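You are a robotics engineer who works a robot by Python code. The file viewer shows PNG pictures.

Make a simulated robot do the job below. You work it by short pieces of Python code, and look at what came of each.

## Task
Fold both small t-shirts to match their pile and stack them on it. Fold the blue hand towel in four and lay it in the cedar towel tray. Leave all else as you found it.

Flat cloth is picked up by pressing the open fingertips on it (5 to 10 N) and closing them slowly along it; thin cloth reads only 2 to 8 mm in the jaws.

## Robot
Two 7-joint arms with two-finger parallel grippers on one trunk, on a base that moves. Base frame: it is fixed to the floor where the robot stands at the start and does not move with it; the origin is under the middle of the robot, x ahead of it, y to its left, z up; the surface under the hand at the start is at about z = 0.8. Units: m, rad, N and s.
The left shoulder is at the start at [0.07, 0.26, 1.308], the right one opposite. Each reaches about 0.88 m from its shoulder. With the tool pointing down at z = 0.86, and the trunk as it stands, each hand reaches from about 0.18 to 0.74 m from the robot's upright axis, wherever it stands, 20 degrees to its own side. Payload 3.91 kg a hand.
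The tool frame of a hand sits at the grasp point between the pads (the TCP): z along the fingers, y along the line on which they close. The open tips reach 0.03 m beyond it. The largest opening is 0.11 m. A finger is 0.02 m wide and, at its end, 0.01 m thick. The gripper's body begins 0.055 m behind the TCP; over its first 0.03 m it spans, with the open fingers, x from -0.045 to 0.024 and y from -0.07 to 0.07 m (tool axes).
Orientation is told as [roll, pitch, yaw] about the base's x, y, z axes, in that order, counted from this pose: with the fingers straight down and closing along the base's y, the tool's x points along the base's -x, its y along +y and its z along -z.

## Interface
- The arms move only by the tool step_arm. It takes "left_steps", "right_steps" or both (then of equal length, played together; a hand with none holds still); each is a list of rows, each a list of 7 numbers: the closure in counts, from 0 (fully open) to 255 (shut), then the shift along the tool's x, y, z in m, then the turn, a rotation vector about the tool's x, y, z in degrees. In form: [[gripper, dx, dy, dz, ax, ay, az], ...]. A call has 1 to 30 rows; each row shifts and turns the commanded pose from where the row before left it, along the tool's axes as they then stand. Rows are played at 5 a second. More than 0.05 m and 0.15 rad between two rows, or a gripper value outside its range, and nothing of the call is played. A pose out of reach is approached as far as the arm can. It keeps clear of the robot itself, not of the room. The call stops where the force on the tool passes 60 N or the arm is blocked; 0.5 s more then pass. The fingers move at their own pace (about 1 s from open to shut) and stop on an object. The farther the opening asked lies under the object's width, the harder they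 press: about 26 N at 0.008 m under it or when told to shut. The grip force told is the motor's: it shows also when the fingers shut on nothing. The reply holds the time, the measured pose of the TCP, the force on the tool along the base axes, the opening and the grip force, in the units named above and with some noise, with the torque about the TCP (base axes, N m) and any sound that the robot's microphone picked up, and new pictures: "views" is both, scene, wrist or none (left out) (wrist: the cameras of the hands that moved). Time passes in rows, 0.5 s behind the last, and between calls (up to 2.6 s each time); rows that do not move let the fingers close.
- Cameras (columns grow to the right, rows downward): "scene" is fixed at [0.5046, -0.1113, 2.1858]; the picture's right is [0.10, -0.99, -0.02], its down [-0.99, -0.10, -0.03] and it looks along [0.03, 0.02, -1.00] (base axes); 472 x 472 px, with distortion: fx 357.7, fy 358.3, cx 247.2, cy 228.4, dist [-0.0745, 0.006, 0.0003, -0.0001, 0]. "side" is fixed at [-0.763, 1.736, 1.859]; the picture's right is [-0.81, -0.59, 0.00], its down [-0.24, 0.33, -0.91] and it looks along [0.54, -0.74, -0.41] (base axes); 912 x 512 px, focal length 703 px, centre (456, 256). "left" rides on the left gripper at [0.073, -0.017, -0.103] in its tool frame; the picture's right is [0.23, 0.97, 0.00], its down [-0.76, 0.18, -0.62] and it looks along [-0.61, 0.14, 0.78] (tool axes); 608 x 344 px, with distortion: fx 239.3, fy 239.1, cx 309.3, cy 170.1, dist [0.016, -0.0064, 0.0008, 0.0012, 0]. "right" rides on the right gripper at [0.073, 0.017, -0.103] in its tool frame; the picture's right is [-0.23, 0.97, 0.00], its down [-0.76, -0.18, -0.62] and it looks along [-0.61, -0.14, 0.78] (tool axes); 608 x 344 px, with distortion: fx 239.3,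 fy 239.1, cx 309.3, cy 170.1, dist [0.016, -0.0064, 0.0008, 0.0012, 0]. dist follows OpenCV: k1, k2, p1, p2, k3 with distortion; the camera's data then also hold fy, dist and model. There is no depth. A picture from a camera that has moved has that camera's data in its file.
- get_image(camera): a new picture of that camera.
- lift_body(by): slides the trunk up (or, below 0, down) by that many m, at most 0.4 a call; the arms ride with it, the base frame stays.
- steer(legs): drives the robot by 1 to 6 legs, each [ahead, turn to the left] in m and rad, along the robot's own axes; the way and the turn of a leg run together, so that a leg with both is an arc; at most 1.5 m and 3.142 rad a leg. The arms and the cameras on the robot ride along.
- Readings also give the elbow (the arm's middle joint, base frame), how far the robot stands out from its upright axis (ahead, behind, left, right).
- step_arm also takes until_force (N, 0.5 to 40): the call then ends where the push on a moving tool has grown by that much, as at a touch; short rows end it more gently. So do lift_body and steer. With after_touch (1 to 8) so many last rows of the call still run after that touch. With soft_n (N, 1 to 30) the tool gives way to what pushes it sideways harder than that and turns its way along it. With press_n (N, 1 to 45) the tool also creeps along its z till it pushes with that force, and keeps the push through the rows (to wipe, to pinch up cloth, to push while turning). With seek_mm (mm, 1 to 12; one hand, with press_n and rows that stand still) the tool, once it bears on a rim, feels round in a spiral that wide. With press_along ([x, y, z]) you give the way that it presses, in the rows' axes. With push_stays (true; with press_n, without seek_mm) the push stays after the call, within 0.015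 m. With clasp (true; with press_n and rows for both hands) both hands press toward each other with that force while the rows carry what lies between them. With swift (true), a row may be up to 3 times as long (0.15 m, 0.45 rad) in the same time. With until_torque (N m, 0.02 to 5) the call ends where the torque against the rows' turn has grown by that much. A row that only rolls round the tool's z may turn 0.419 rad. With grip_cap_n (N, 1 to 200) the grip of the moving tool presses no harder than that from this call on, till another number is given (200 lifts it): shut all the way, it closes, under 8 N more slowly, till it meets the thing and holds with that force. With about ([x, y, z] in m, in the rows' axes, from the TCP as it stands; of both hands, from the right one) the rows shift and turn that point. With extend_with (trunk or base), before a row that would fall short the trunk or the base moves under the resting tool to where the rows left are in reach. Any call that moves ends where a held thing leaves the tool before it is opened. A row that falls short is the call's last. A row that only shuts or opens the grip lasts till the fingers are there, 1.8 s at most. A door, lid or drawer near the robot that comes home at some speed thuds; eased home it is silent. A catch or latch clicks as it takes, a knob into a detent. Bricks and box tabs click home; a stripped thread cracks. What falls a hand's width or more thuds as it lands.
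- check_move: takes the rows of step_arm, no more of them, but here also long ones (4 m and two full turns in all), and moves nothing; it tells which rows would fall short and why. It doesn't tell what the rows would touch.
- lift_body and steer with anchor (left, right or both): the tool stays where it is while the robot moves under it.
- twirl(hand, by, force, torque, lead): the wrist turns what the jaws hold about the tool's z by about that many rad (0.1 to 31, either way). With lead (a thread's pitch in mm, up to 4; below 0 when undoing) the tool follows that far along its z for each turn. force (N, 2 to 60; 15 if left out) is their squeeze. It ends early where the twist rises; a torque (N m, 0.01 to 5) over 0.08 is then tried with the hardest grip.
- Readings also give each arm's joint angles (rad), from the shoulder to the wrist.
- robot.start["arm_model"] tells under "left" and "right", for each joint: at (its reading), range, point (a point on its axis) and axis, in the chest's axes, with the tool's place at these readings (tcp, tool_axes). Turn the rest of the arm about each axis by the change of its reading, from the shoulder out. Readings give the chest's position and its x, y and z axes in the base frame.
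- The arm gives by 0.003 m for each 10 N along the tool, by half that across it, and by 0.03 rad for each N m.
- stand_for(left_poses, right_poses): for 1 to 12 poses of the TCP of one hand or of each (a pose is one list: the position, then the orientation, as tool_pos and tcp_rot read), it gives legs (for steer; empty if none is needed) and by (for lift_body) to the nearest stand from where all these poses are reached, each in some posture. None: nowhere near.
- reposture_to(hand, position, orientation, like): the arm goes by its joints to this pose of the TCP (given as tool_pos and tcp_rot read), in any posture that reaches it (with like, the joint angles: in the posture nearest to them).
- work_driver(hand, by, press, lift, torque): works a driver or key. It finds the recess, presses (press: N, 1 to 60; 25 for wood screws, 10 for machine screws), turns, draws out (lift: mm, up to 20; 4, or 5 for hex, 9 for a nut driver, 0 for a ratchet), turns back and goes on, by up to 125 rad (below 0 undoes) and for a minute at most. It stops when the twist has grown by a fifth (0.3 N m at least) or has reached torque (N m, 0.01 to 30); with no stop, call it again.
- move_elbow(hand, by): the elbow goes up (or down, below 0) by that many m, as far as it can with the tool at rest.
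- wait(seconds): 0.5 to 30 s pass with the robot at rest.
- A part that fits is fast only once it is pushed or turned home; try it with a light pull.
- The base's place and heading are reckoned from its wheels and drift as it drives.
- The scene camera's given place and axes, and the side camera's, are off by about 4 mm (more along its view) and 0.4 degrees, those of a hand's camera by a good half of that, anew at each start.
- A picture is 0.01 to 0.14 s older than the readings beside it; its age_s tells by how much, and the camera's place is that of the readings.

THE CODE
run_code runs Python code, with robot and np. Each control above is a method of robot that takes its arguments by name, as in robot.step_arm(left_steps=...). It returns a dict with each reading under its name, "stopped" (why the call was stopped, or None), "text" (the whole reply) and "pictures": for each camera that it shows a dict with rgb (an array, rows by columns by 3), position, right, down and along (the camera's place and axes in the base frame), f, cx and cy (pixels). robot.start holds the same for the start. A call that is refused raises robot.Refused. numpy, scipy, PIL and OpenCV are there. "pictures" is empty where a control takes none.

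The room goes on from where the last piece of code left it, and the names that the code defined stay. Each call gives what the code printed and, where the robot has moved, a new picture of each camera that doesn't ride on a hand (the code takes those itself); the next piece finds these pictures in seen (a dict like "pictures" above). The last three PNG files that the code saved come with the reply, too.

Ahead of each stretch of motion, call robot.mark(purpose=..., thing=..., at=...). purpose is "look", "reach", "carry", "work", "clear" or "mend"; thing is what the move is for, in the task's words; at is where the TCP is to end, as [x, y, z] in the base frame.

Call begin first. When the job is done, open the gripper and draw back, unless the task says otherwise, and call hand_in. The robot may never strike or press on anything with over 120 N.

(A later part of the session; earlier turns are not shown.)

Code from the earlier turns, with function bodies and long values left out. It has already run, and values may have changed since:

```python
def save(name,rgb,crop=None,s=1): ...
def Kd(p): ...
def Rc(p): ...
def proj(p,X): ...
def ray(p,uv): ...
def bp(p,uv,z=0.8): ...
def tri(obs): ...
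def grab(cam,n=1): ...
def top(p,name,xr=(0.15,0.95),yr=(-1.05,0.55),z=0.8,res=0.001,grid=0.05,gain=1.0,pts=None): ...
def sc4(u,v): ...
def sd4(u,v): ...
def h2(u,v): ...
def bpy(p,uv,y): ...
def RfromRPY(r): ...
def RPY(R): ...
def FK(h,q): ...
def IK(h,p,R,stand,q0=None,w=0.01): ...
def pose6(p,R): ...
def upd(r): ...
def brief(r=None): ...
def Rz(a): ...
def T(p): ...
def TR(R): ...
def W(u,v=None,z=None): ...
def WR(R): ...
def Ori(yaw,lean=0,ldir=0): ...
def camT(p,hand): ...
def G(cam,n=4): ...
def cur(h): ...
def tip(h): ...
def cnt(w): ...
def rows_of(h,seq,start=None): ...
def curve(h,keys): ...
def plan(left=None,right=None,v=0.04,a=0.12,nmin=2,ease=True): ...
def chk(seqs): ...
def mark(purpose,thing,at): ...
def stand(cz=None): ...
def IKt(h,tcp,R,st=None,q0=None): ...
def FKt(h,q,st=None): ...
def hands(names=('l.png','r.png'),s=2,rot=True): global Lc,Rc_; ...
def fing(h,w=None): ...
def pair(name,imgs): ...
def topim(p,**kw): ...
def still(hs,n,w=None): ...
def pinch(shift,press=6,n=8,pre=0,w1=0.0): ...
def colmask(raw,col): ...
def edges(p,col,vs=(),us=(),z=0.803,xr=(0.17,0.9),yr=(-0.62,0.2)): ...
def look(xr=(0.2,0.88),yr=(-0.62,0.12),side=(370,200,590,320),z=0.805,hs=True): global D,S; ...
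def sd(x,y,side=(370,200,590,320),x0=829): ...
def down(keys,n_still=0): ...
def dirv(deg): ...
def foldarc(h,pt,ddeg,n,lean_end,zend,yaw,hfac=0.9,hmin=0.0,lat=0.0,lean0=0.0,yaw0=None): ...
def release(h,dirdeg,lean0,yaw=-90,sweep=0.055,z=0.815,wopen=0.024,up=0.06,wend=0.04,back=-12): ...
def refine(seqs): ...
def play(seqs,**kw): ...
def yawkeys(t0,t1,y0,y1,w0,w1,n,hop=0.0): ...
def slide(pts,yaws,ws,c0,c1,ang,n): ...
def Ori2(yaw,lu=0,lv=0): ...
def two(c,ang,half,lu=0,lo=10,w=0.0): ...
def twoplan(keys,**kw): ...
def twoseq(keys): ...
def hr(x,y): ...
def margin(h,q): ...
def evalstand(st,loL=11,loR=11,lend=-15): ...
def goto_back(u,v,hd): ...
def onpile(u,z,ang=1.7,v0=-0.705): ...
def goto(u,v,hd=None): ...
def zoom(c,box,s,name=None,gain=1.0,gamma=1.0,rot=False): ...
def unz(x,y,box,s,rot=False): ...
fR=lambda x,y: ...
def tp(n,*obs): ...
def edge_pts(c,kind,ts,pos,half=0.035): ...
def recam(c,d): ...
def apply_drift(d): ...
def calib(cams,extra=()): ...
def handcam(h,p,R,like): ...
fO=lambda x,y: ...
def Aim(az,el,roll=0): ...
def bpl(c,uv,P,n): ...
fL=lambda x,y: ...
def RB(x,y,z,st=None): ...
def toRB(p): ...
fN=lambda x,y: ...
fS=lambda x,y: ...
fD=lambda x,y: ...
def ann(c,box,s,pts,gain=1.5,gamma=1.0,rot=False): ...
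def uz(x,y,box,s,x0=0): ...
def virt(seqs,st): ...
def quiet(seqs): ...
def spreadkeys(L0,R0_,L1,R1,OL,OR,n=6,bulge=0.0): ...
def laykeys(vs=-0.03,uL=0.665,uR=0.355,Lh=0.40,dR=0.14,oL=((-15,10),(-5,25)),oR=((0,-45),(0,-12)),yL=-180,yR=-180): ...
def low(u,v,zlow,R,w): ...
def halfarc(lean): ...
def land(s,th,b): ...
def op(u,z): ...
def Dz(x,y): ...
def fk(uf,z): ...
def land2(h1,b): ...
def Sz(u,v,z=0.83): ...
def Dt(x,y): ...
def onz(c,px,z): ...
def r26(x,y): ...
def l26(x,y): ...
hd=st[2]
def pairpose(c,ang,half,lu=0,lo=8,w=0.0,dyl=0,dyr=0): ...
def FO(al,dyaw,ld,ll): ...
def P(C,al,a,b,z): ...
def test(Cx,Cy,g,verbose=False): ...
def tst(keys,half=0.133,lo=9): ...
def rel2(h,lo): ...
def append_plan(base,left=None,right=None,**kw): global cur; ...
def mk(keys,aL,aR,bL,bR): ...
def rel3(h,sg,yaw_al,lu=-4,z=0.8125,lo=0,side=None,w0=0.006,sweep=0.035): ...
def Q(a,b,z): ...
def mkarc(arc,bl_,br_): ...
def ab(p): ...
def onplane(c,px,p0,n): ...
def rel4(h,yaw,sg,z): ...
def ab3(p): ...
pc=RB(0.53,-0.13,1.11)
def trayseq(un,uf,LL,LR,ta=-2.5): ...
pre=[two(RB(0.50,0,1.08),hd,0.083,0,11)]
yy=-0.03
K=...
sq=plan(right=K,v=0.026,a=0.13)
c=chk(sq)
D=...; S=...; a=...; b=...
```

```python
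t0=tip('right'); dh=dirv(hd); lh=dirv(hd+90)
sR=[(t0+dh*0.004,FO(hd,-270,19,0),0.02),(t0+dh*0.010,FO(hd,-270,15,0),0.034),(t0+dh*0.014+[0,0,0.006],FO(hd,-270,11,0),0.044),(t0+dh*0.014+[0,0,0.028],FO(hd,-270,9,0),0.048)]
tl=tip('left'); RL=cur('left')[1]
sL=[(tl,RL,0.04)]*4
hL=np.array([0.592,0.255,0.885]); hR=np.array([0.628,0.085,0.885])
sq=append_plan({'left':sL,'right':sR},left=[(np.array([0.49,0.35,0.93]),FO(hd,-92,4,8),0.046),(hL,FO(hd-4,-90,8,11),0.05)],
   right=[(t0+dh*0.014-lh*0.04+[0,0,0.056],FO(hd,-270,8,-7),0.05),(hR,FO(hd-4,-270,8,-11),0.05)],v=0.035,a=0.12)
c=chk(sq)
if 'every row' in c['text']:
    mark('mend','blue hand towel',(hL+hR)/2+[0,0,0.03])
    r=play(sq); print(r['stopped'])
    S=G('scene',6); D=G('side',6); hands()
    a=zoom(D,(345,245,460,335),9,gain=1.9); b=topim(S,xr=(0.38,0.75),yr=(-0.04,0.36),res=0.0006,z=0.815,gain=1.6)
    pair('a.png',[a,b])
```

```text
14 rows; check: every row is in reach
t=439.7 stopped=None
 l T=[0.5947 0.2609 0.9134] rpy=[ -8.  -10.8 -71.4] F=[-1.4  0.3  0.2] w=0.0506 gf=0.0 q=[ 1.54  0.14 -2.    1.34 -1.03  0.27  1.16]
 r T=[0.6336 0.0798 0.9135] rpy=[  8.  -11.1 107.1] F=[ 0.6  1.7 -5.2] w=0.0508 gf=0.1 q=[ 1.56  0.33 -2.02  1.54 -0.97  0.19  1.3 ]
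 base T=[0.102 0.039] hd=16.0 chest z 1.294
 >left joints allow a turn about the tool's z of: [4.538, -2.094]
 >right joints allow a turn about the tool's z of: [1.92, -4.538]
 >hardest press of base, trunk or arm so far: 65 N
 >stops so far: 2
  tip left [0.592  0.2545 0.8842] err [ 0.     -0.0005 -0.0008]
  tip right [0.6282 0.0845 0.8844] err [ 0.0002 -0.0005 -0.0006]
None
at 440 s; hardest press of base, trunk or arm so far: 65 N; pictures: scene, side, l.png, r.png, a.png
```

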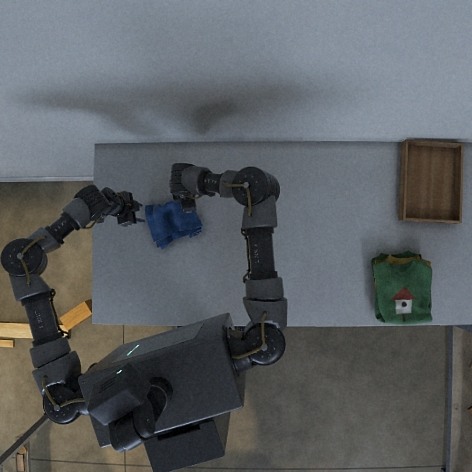

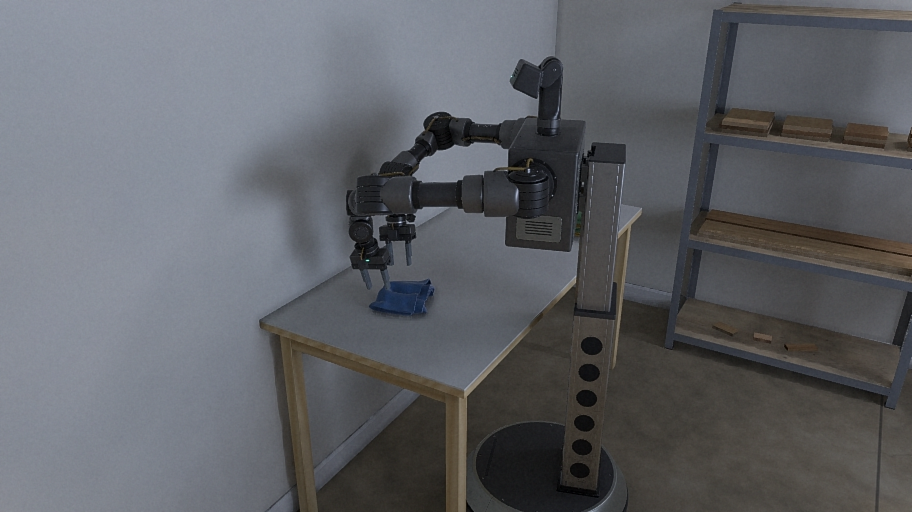

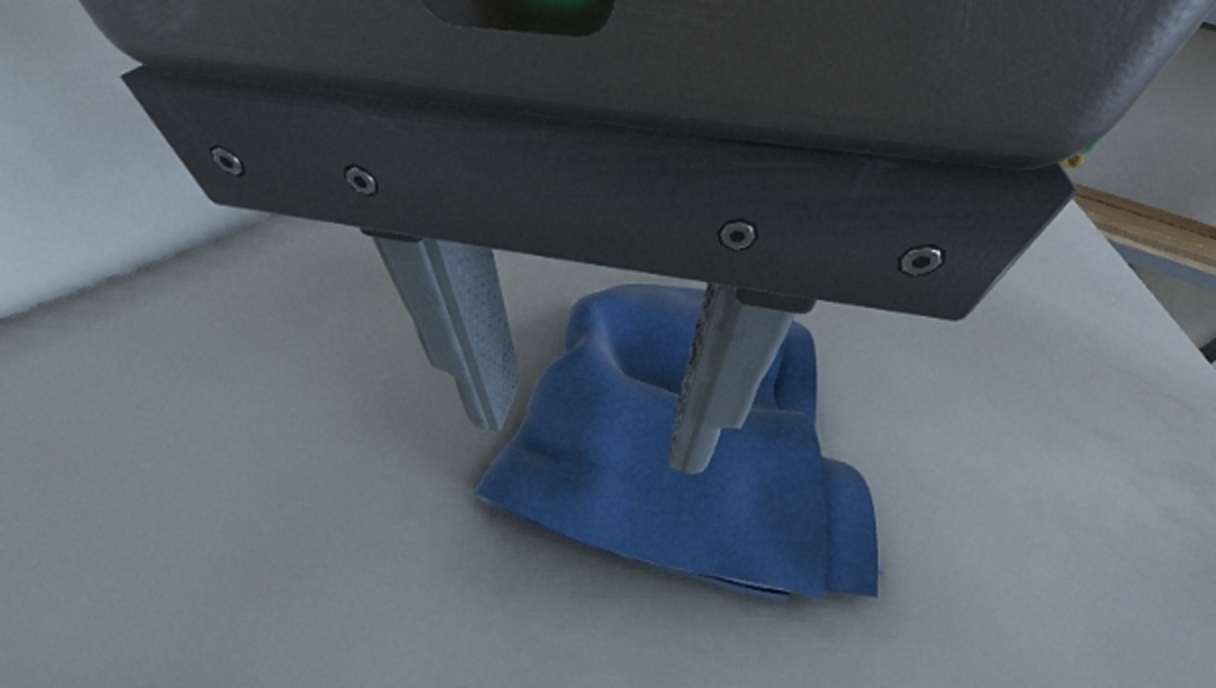

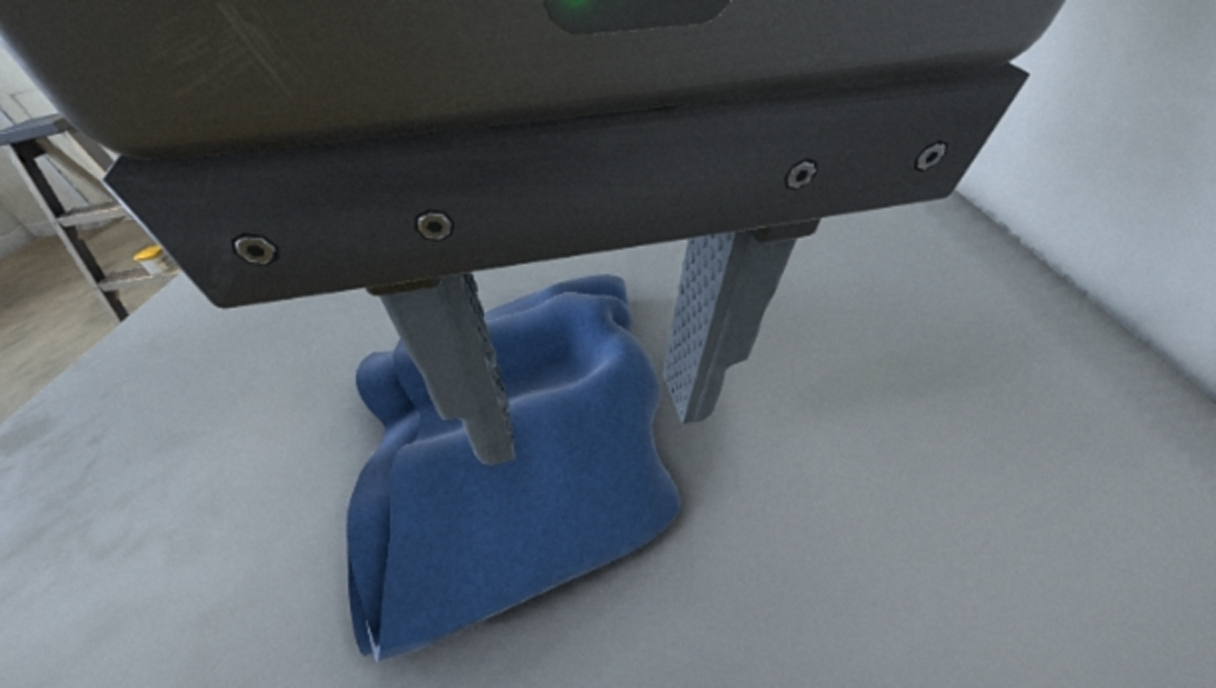

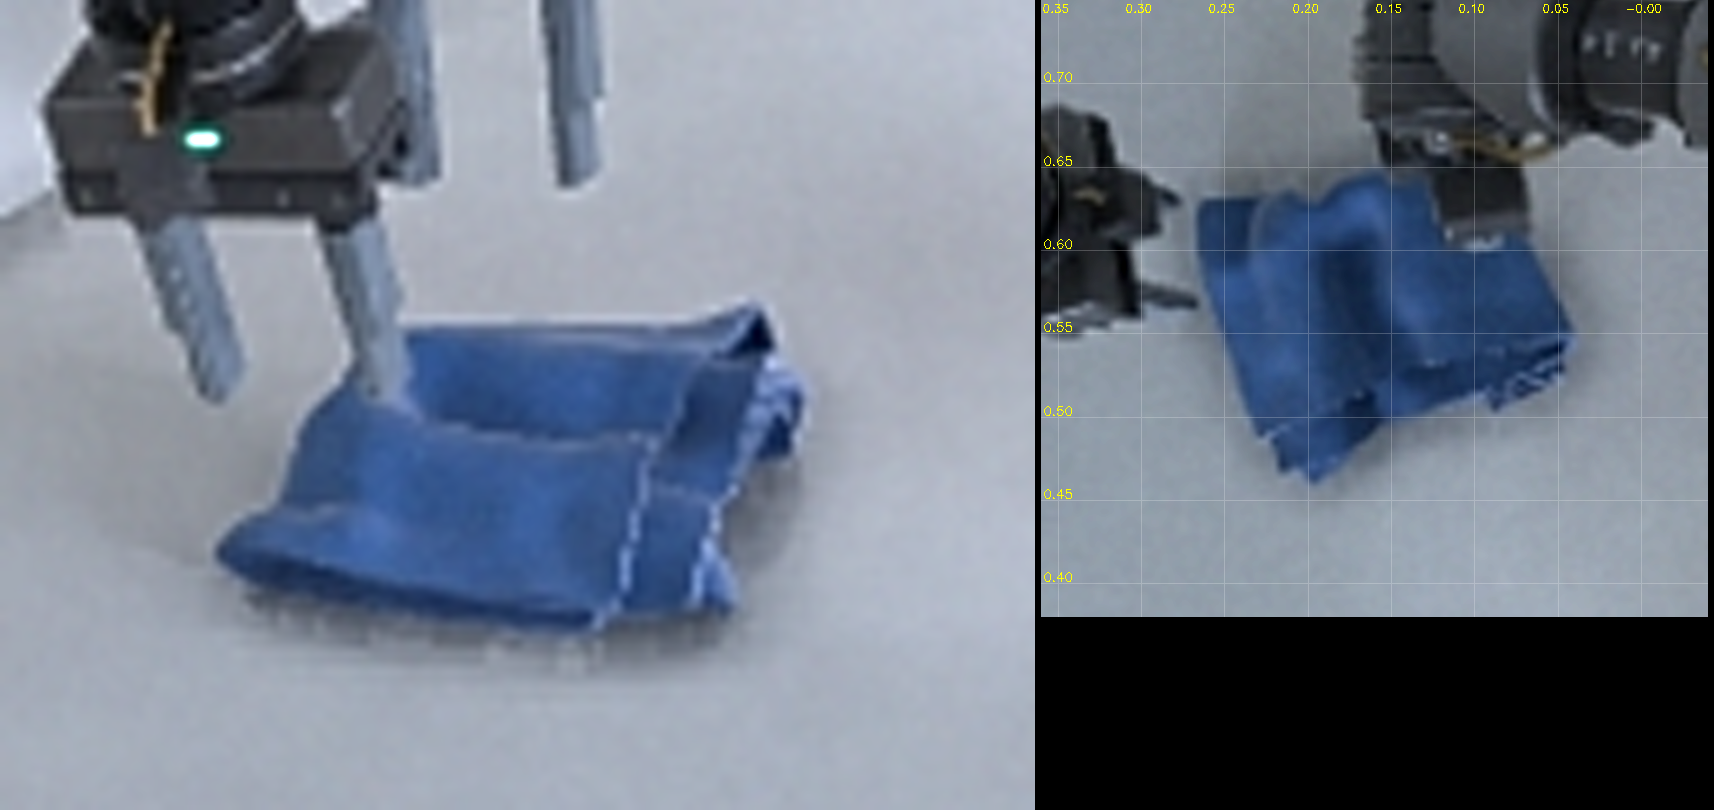

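```python
S=G('scene',12); D=G('side',12); Lc=G('left',6); Rc_=G('right',6)
a=zoom(D,(362,272,442,322),12,gain=2.0); b=topim(S,xr=(0.43,0.68),yr=(0.02,0.29),res=0.00035,z=0.815,gain=1.9)
pair('a.png',[a,b])
zoom(Lc,(230,135,450,310),5,'l.png',gain=2.0,rot=True); zoom(Rc_,(160,130,350,340),5,'r.png',gain=2.0,rot=True)
def sp(x,y): return np.array([345+(x+.5)/9-.5,245+(y+.5)/9-.5])
for n,pl,ps in(('rollL',(476,492),(217,553)),('outTop',(824,597),(625,600)),('inTop',(878,597),(697,597)),('outBot',(789,599),(597,629)),('inBot',(884,573),(735,603))):
    print(n,*tri([(Lc,np.array(hr(*pl))),(D,sp(*ps))]))
print('NRtop',*tri([(Rc_,np.array(hr(378,660))),(D,sp(752,303))]))
```

```text
rollL [0.63221041 0.2588261  0.81030168] [array([-0.5,  0.1]), array([-0.1,  0. ])]
outTop [0.48503728 0.22534713 0.81503282] [array([-1.7,  1.4]), array([-0.4,  0.4])]
inTop [0.4637171  0.21328591 0.81592899] [array([-1.9,  1.8]), array([-0.5,  0.6])]
outBot [0.49463913 0.22754358 0.80297709] [array([-0.7,  0.6]), array([-0.2,  0.2])]
inBot [0.45805712 0.19652694 0.80846139] [array([-0.6,  0.6]), array([-0.2,  0.2])]
NRtop [0.54898988 0.03663993 0.834811  ] [array([-3.2,  2.1]), array([ 0.6, -0.2])]
at 440 s; hardest press of base, trunk or arm so far: 65 N; pictures: a.png, l.png, r.png
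```

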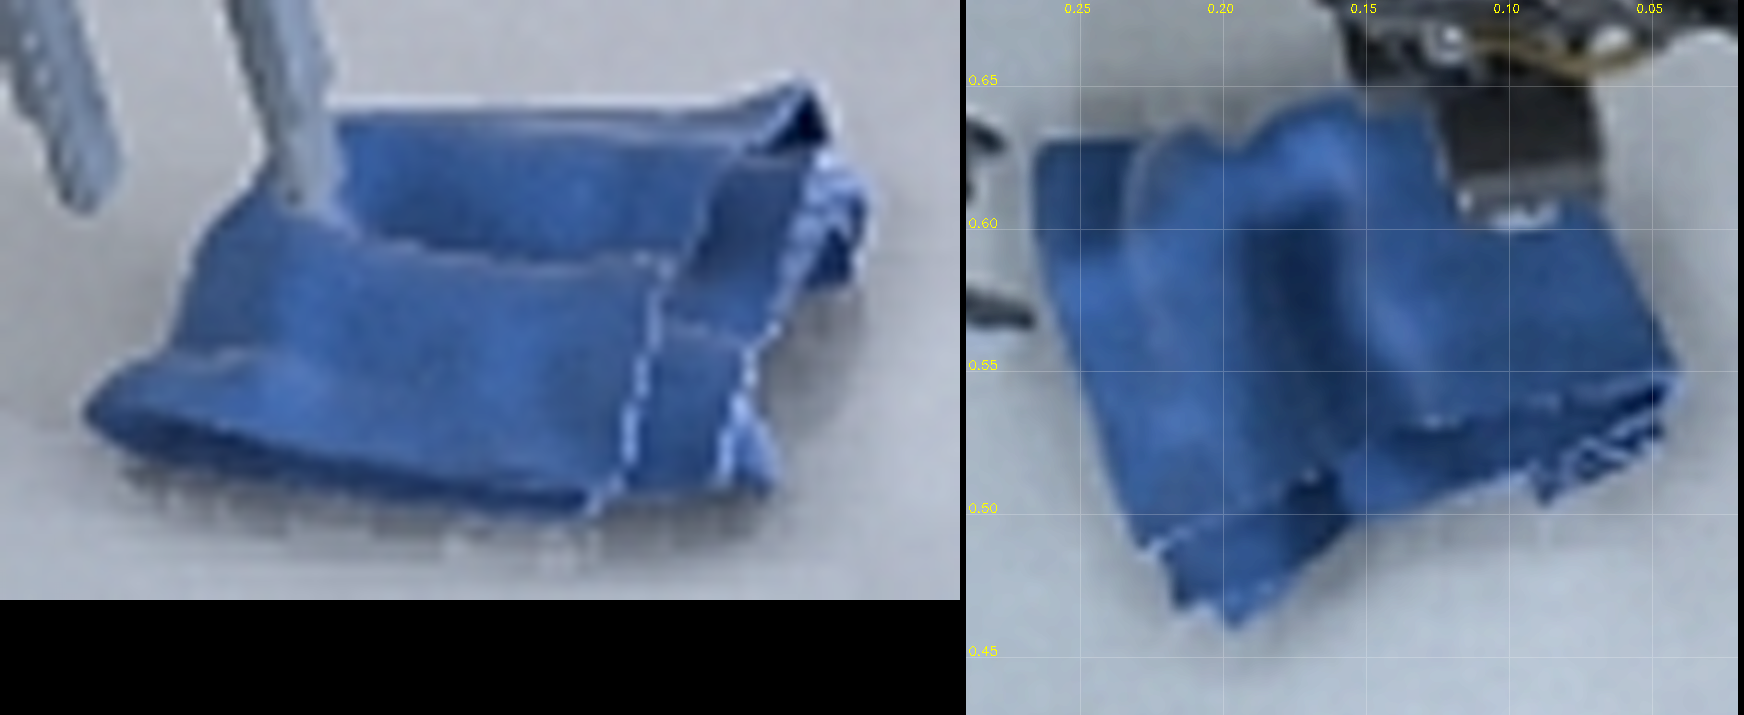

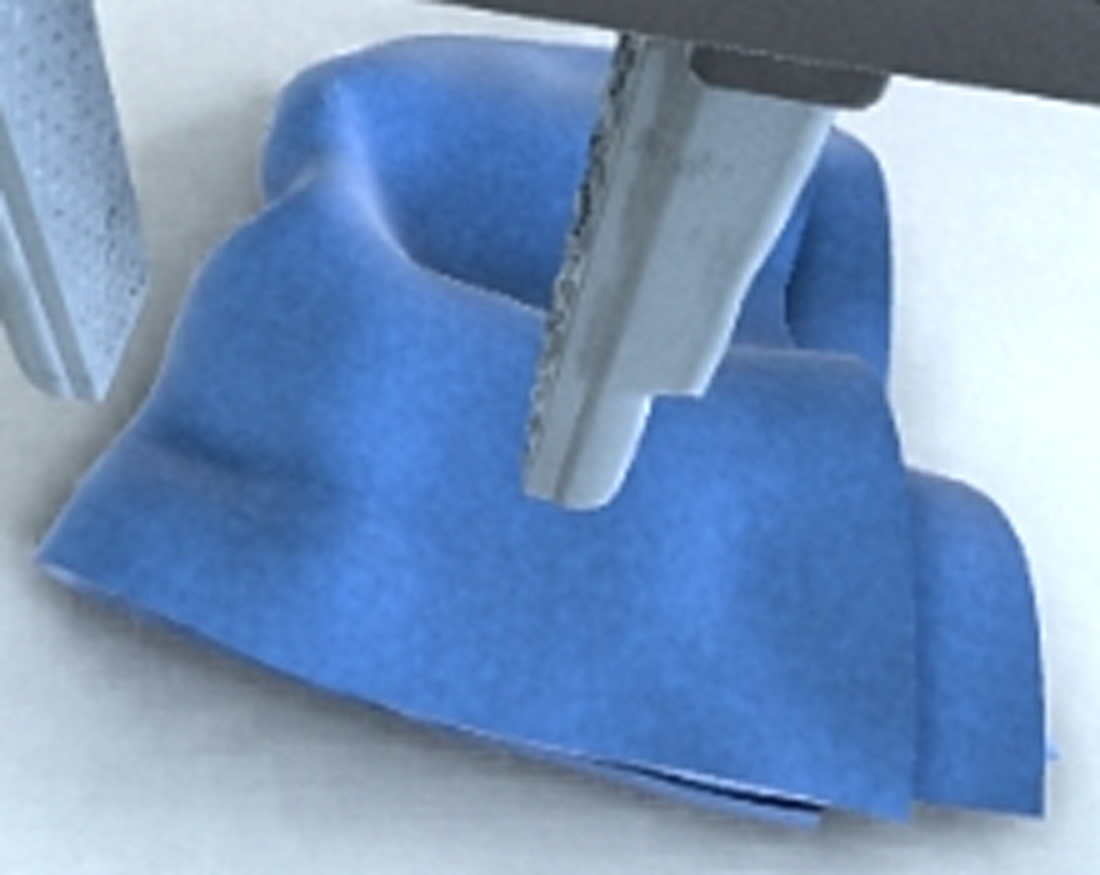

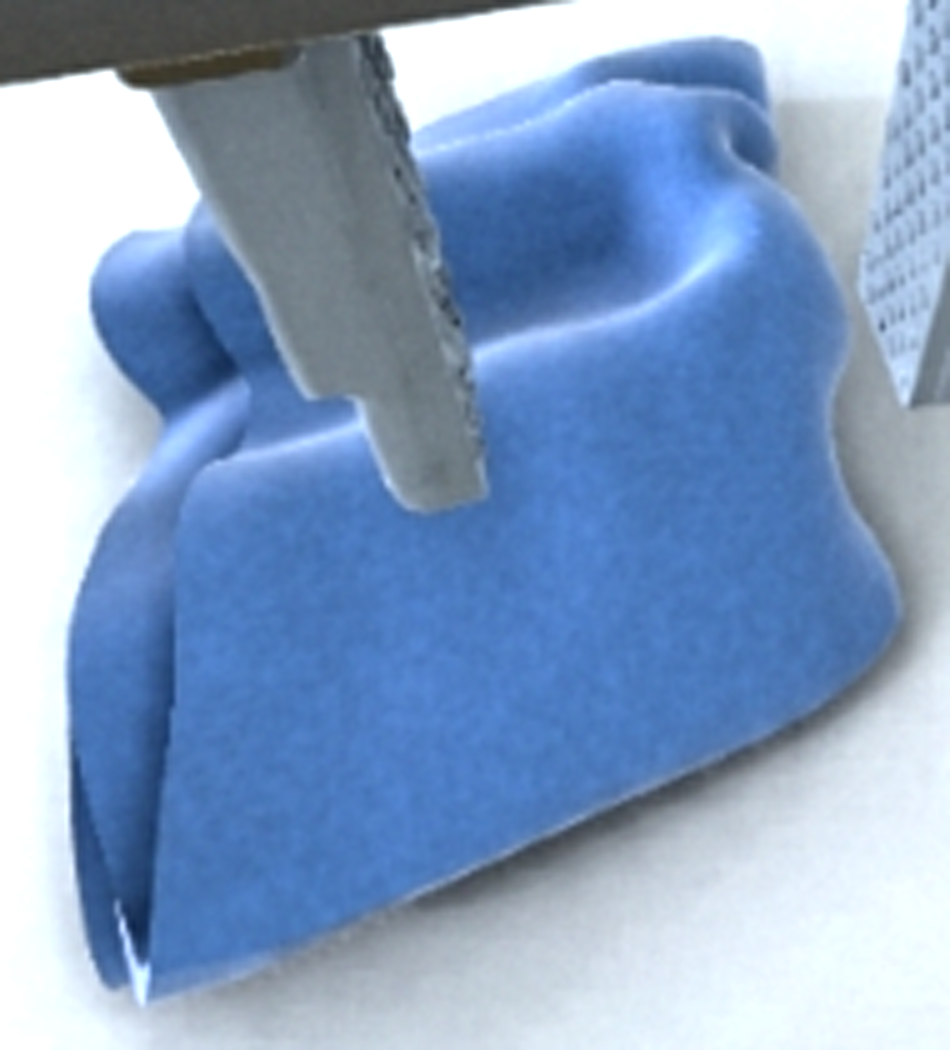

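```python
for px,z in(((378,660),0.835),((430,640),0.832),((490,612),0.828),((560,583),0.825),((640,548),0.82),((680,505),0.81)): print(px,np.ravel(onz(Rc_,hr(*px),z)).round(3))
aT=24; dT=dirv(aT); lT=dirv(aT+90); Tc=np.array([0.548,0.037,0])
gT=Tc+dT*0.02+lT*0.015
pR=np.array([0.57,-0.15,0.90])
sq=plan(left=[(np.array([0.585,0.17,0.90]),FO(aT,-135,3,8),0.044),(gT+[0,0,0.878],FO(aT,-180,0,0),0.038)],
        right=[(np.array([0.60,-0.04,0.90]),FO(hd,-270,4,-13),0.048),(pR,FO(hd,-270,0,-15),0.044)],v=0.035,a=0.14)
c=chk(sq)
print([round(np.linalg.norm(a[0]-b[0]),3) for a,b in zip(sq['left'],sq['right'])])
if 'every row' in c['text']:
    mark('mend','blue hand towel',gT+[0,0,0.908])
    r=play(sq); print(r['stopped'])
    S=G('scene',6); D=G('side',6); hands()
    a=zoom(D,(355,245,460,330),9,gain=1.9); b=topim(S,xr=(0.38,0.75),yr=(-0.08,0.32),res=0.0006,z=0.815,gain=1.6)
    pair('a.png',[a,b])
```

```text
(378, 660) [0.547 0.035 0.835]
(430, 640) [0.562 0.042 0.832]
(490, 612) [0.58  0.051 0.828]
(560, 583) [0.604 0.061 0.825]
(640, 548) [0.634 0.074 0.82 ]
(680, 505) [0.651 0.096 0.81 ]
12 rows; check: every row is in reach
[np.float64(0.179), np.float64(0.189), np.float64(0.198), np.float64(0.205), np.float64(0.21), np.float64(0.213), np.float64(0.215), np.float64(0.216), np.float64(0.216), np.float64(0.214), np.float64(0.212), np.float64(0.21)]
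t=442.5 stopped=None
 l T=[0.5593 0.0585 0.9096] rpy=[ 1.000e-01  0.000e+00 -1.516e+02] F=[-1.3  0.1  0.4] w=0.0385 gf=0.0 q=[ 1.57 -0.39 -2.07  1.26 -1.09  0.14  0.23]
 r T=[ 0.5718 -0.1573  0.9291] rpy=[  0.4 -15.  111.3] F=[ 0.3  1.8 -5.2] w=0.0448 gf=0.1 q=[ 1.63  1.06 -2.12  2.13 -0.91 -0.09  0.99]
 base T=[0.102 0.039] hd=16.0 chest z 1.294
 >left joints allow a turn about the tool's z of: [3.316, -2.967]
 >right joints allow a turn about the tool's z of: [1.92, -4.014]
 >hardest press of base, trunk or arm so far: 65 N
 >stops so far: 2
  tip left [0.5593 0.0585 0.8796] err [-0.0008 -0.0004  0.0016]
  tip right [ 0.5693 -0.1499  0.9001] err [-0.0007  0.0001  0.0001]
None
at 442 s; hardest press of base, trunk or arm so far: 65 N; pictures: scene, side, l.png, r.png, a.png
```

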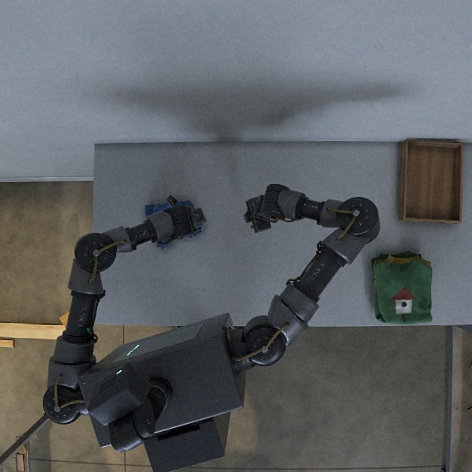

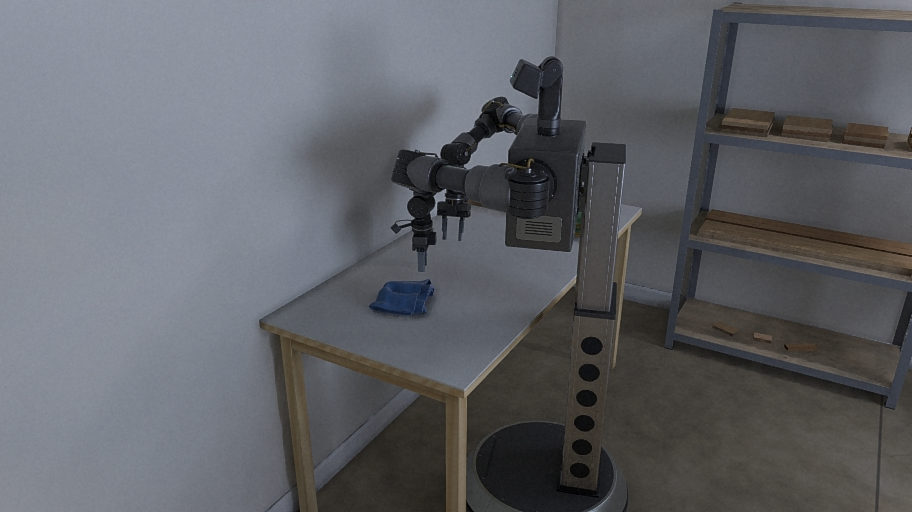

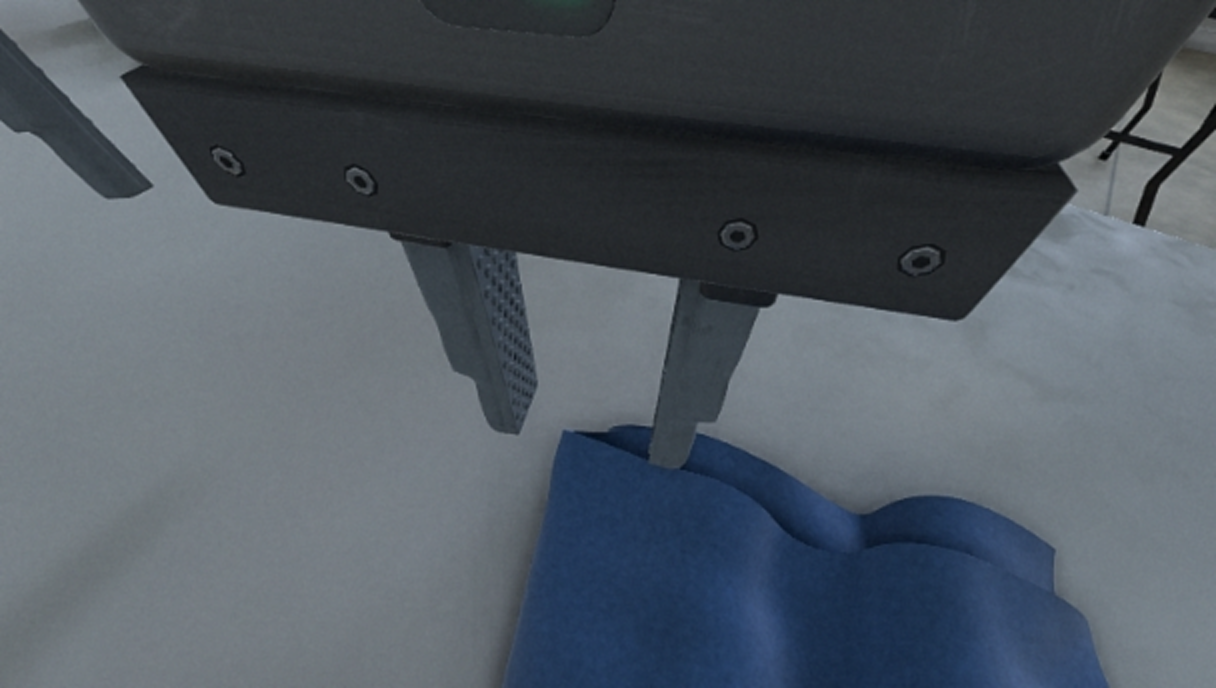

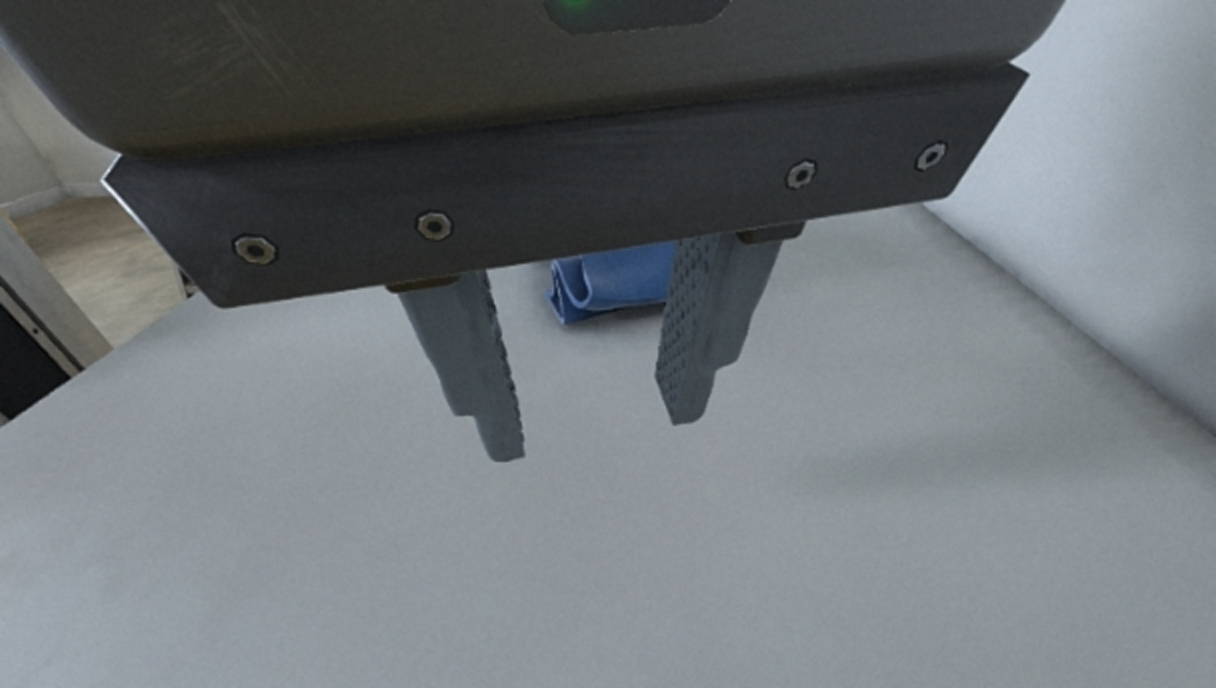

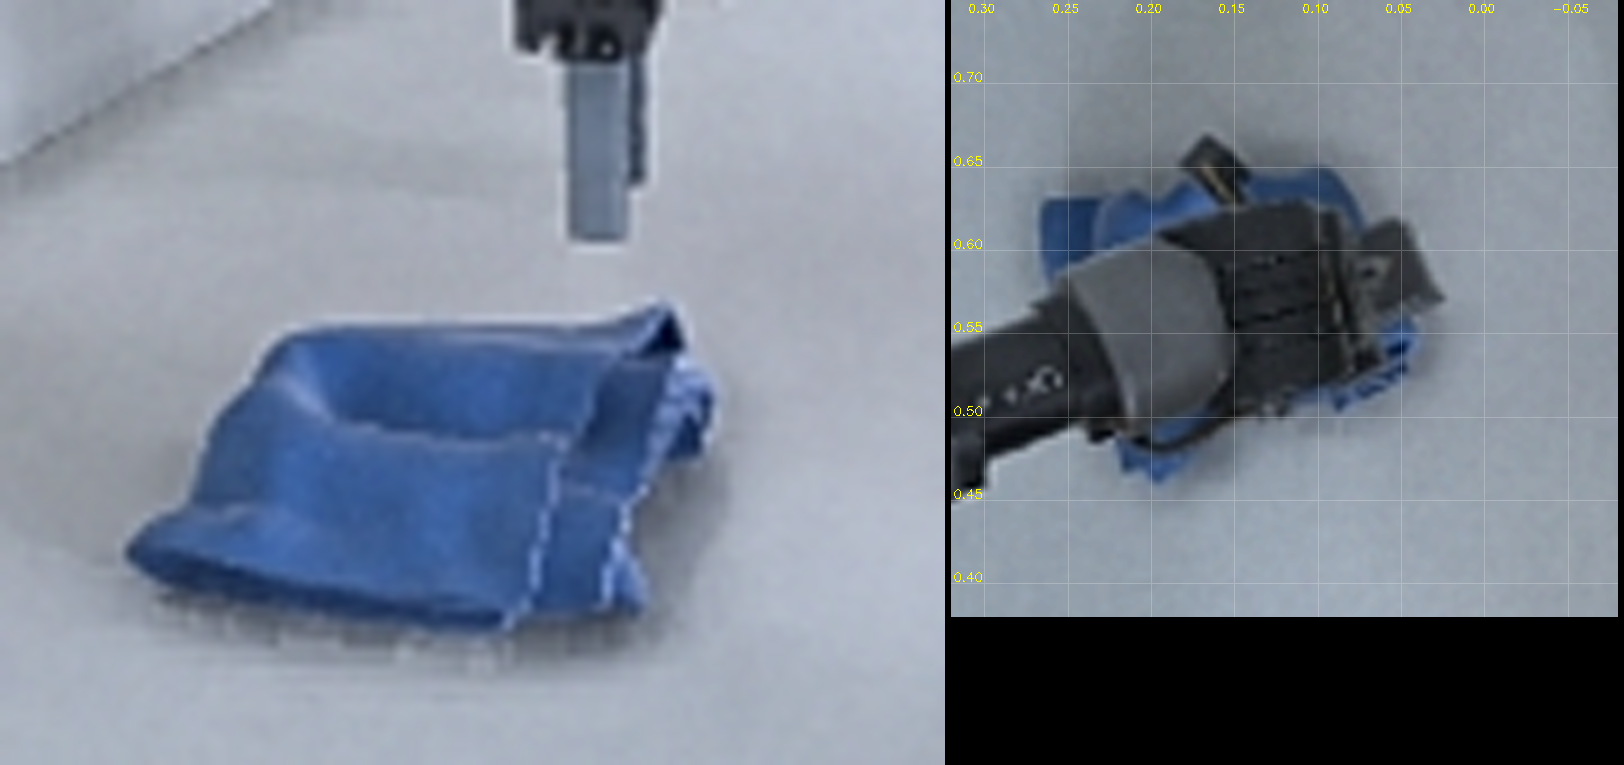

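```python
brief()
Lc=G('left',6); Rc_=G('right',10); D=G('side',8)
zoom(Rc_,(265,115,345,175),14,'r.png',gain=2.0,rot=True)
zoom(Lc,(240,200,450,344),5,'l.png',gain=2.0,rot=True)
def sp2(x,y): return np.array([355+(x+.5)/9-.5,245+(y+.5)/9-.5])
print('T',*tri([(Lc,np.array(hr(563,431))),(Rc_,np.array(hr(581,306)))]))
print('T',*tri([(Lc,np.array(hr(563,431))),(D,sp2(662,302))]))
for px in((565,323),(548,295)): print(px,[np.ravel(onz(Rc_,hr(*px),z)).round(3) for z in(0.802,0.82)])
```

```text
t=442.5 stopped=None
 l T=[0.5593 0.0585 0.9096] rpy=[ 1.000e-01  0.000e+00 -1.516e+02] F=[-1.3  0.1  0.4] w=0.0385 gf=0.0 q=[ 1.57 -0.39 -2.07  1.26 -1.09  0.14  0.23]
 r T=[ 0.5718 -0.1573  0.9291] rpy=[  0.4 -15.  111.3] F=[ 0.3  1.8 -5.2] w=0.0448 gf=0.1 q=[ 1.63  1.06 -2.12  2.13 -0.91 -0.09  0.99]
 base T=[0.102 0.039] hd=16.0 chest z 1.294
 >left joints allow a turn about the tool's z of: [3.316, -2.967]
 >right joints allow a turn about the tool's z of: [1.92, -4.014]
 >hardest press of base, trunk or arm so far: 65 N
 >stops so far: 2
T [0.54301155 0.03276724 0.82833521] [array([-2.5,  3.1]), array([-2.3, -0.7])]
T [0.55013636 0.03657671 0.83490775] [array([-0.2, -1.5]), array([ 0.3, -0.2])]
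(565, 323) [array([0.523, 0.052, 0.802]), array([0.528, 0.026, 0.82 ])]
(548, 295) [array([0.503, 0.095, 0.802]), array([0.51 , 0.065, 0.82 ])]
at 442 s; hardest press of base, trunk or arm so far: 65 N; pictures: r.png, l.png
```

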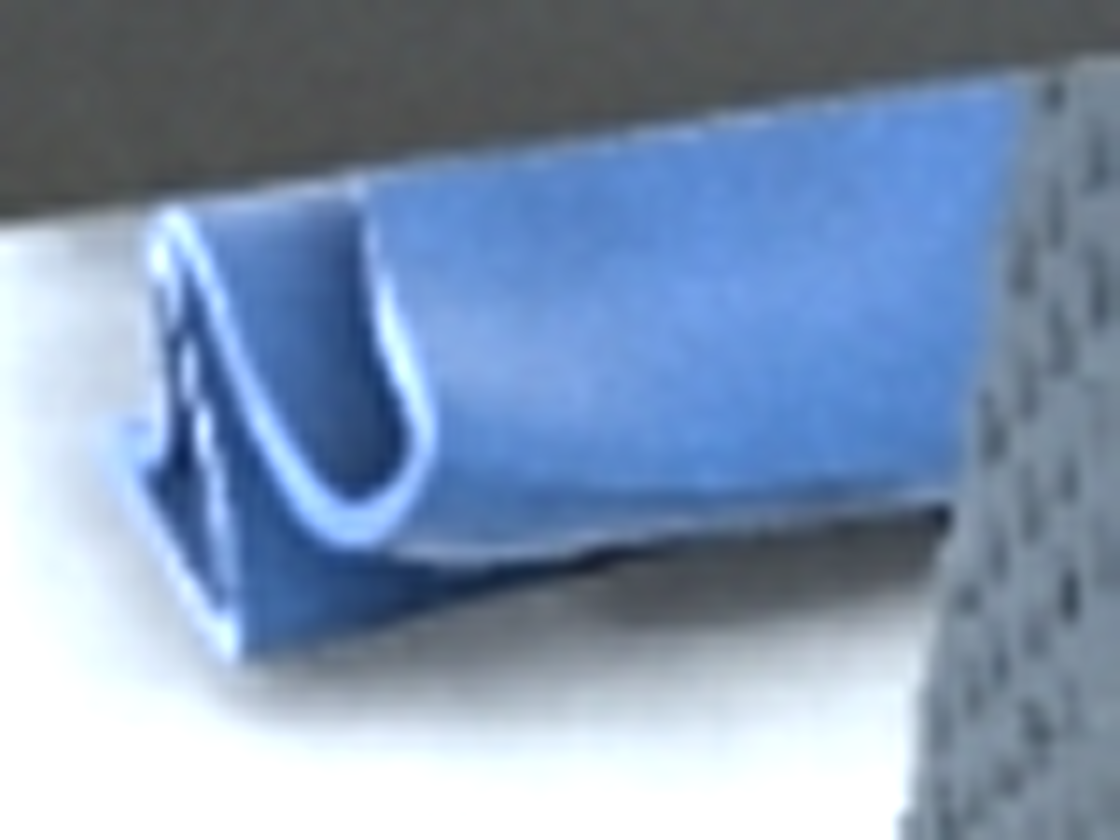

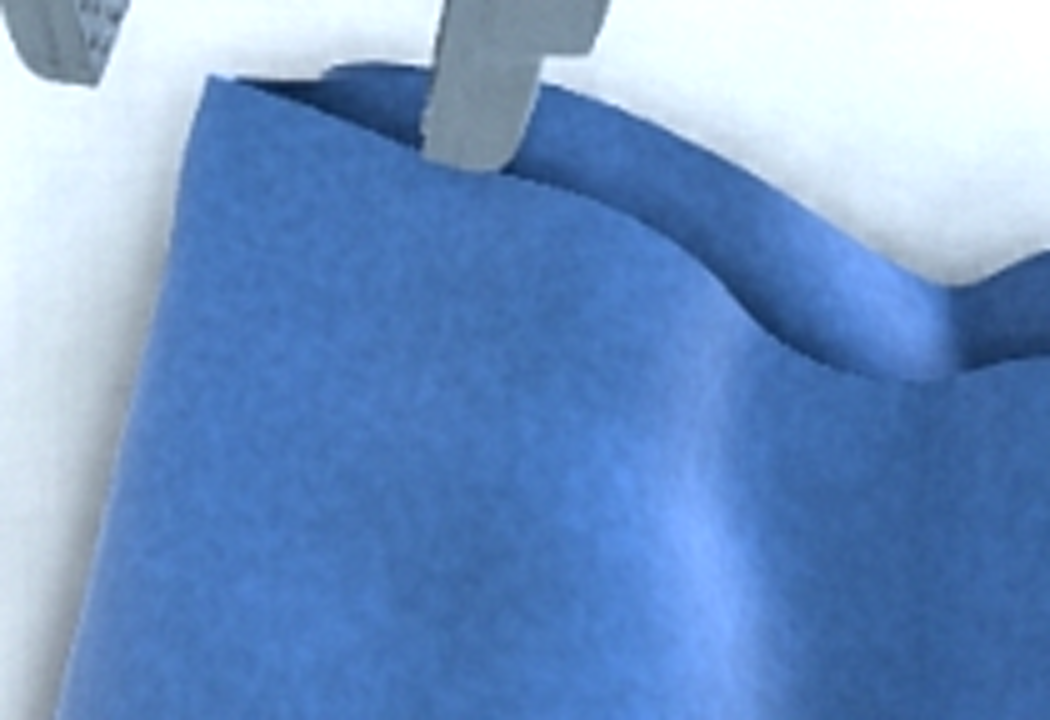

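```python
Tc=np.array([0.547,0.035,0]); gT=Tc+dT*0.02+lT*0.014
sq=plan(left=[(gT+[0,0,0.821],FO(aT,-180,0,-4),0.038)],v=0.02)
c=chk(sq)
if 'every row' in c['text']:
    mark('mend','blue hand towel',gT+[0,0,0.85])
    r=play(sq); print(r['stopped'])
    D=G('side',6); hands()
    a=zoom(D,(365,255,460,330),9,gain=1.9); b=zoom(Rc_,(255,115,345,175),10,gain=2.0,rot=True)
    pair('a.png',[a,b])
```

```text
5 rows; check: left hand would fall short: row 4, 5 (row 4: joint 2 at its end (1 is at the shoulder); short by 0.006 m and 0.0 rad; the last pose is in reach with the trunk moved by -0.05 m; with extend_with the robot looks for a place from which the rows are in reach)
at 442 s; hardest press of base, trunk or arm so far: 65 N; pictures: scene, side
```

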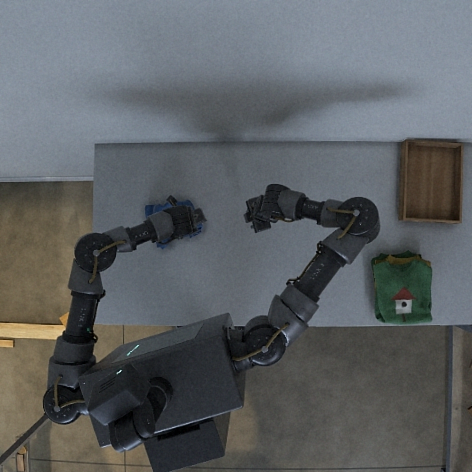

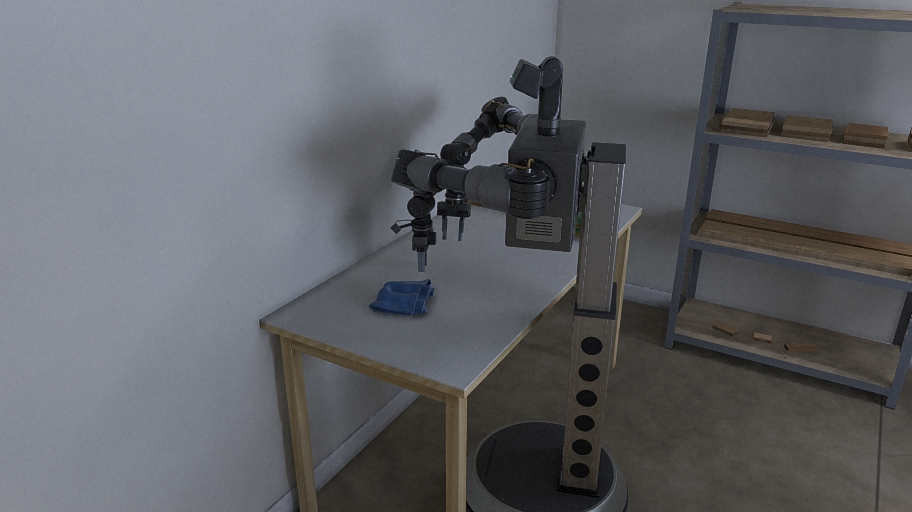

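```python
mark('mend','blue hand towel',gT+[0,0,0.85])
r=upd(robot.lift_body(by=-0.035)); print(r['stopped'],tip('left'),tip('right'))
for tl_ in(-4,-3,-2,0):
    sq=plan(left=[(gT+[0,0,0.821],FO(aT,-180,0,tl_),0.038)],v=0.015)
    t=quiet({'left':sq['left']+[(gT+[0,0,0.813],FO(aT,-180,0,tl_),0.038)]}); print(tl_,t[:150])
    if 'every row' in t: break
if 'every row' in t and not r['stopped']:
    r=play(sq); print(r['stopped'])
    D=G('side',6); hands()
    a=zoom(D,(365,255,460,330),9,gain=1.9); b=zoom(Rc_,(255,105,345,175),10,gain=2.0,rot=True)
    pair('a.png',[a,b])
```

```text
None [0.55957934 0.05873111 0.84510013] [ 0.56960347 -0.14988901  0.86572415]
-4 every row is in reach
t=444.9 stopped=None
 l T=[0.5605 0.0548 0.8529] rpy=[  -3.5    0.  -151.9] F=[-1.1  0.6  0.8] w=0.0385 gf=0.1 q=[ 1.3  -0.41 -1.72  0.97 -1.46 -0.19 -0.07]
 r T=[ 0.5723 -0.1577  0.8945] rpy=[  0.4 -15.  111.3] F=[-0.3  1.5 -5.3] w=0.0448 gf=0.0 q=[ 1.64  1.06 -2.13  2.13 -0.91 -0.08  0.99]
 base T=[0.102 0.039] hd=16.0 chest z 1.258
 >left joints allow a turn about the tool's z of: [2.967, -2.967]
 >hardest press of base, trunk or arm so far: 65 N
 >stops so far: 2
  tip left [0.5598 0.0565 0.823 ] err [0.0002 0.0006 0.002 ]
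None
at 445 s; hardest press of base, trunk or arm so far: 65 N; pictures: scene, side, l.png, r.png, a.png
```

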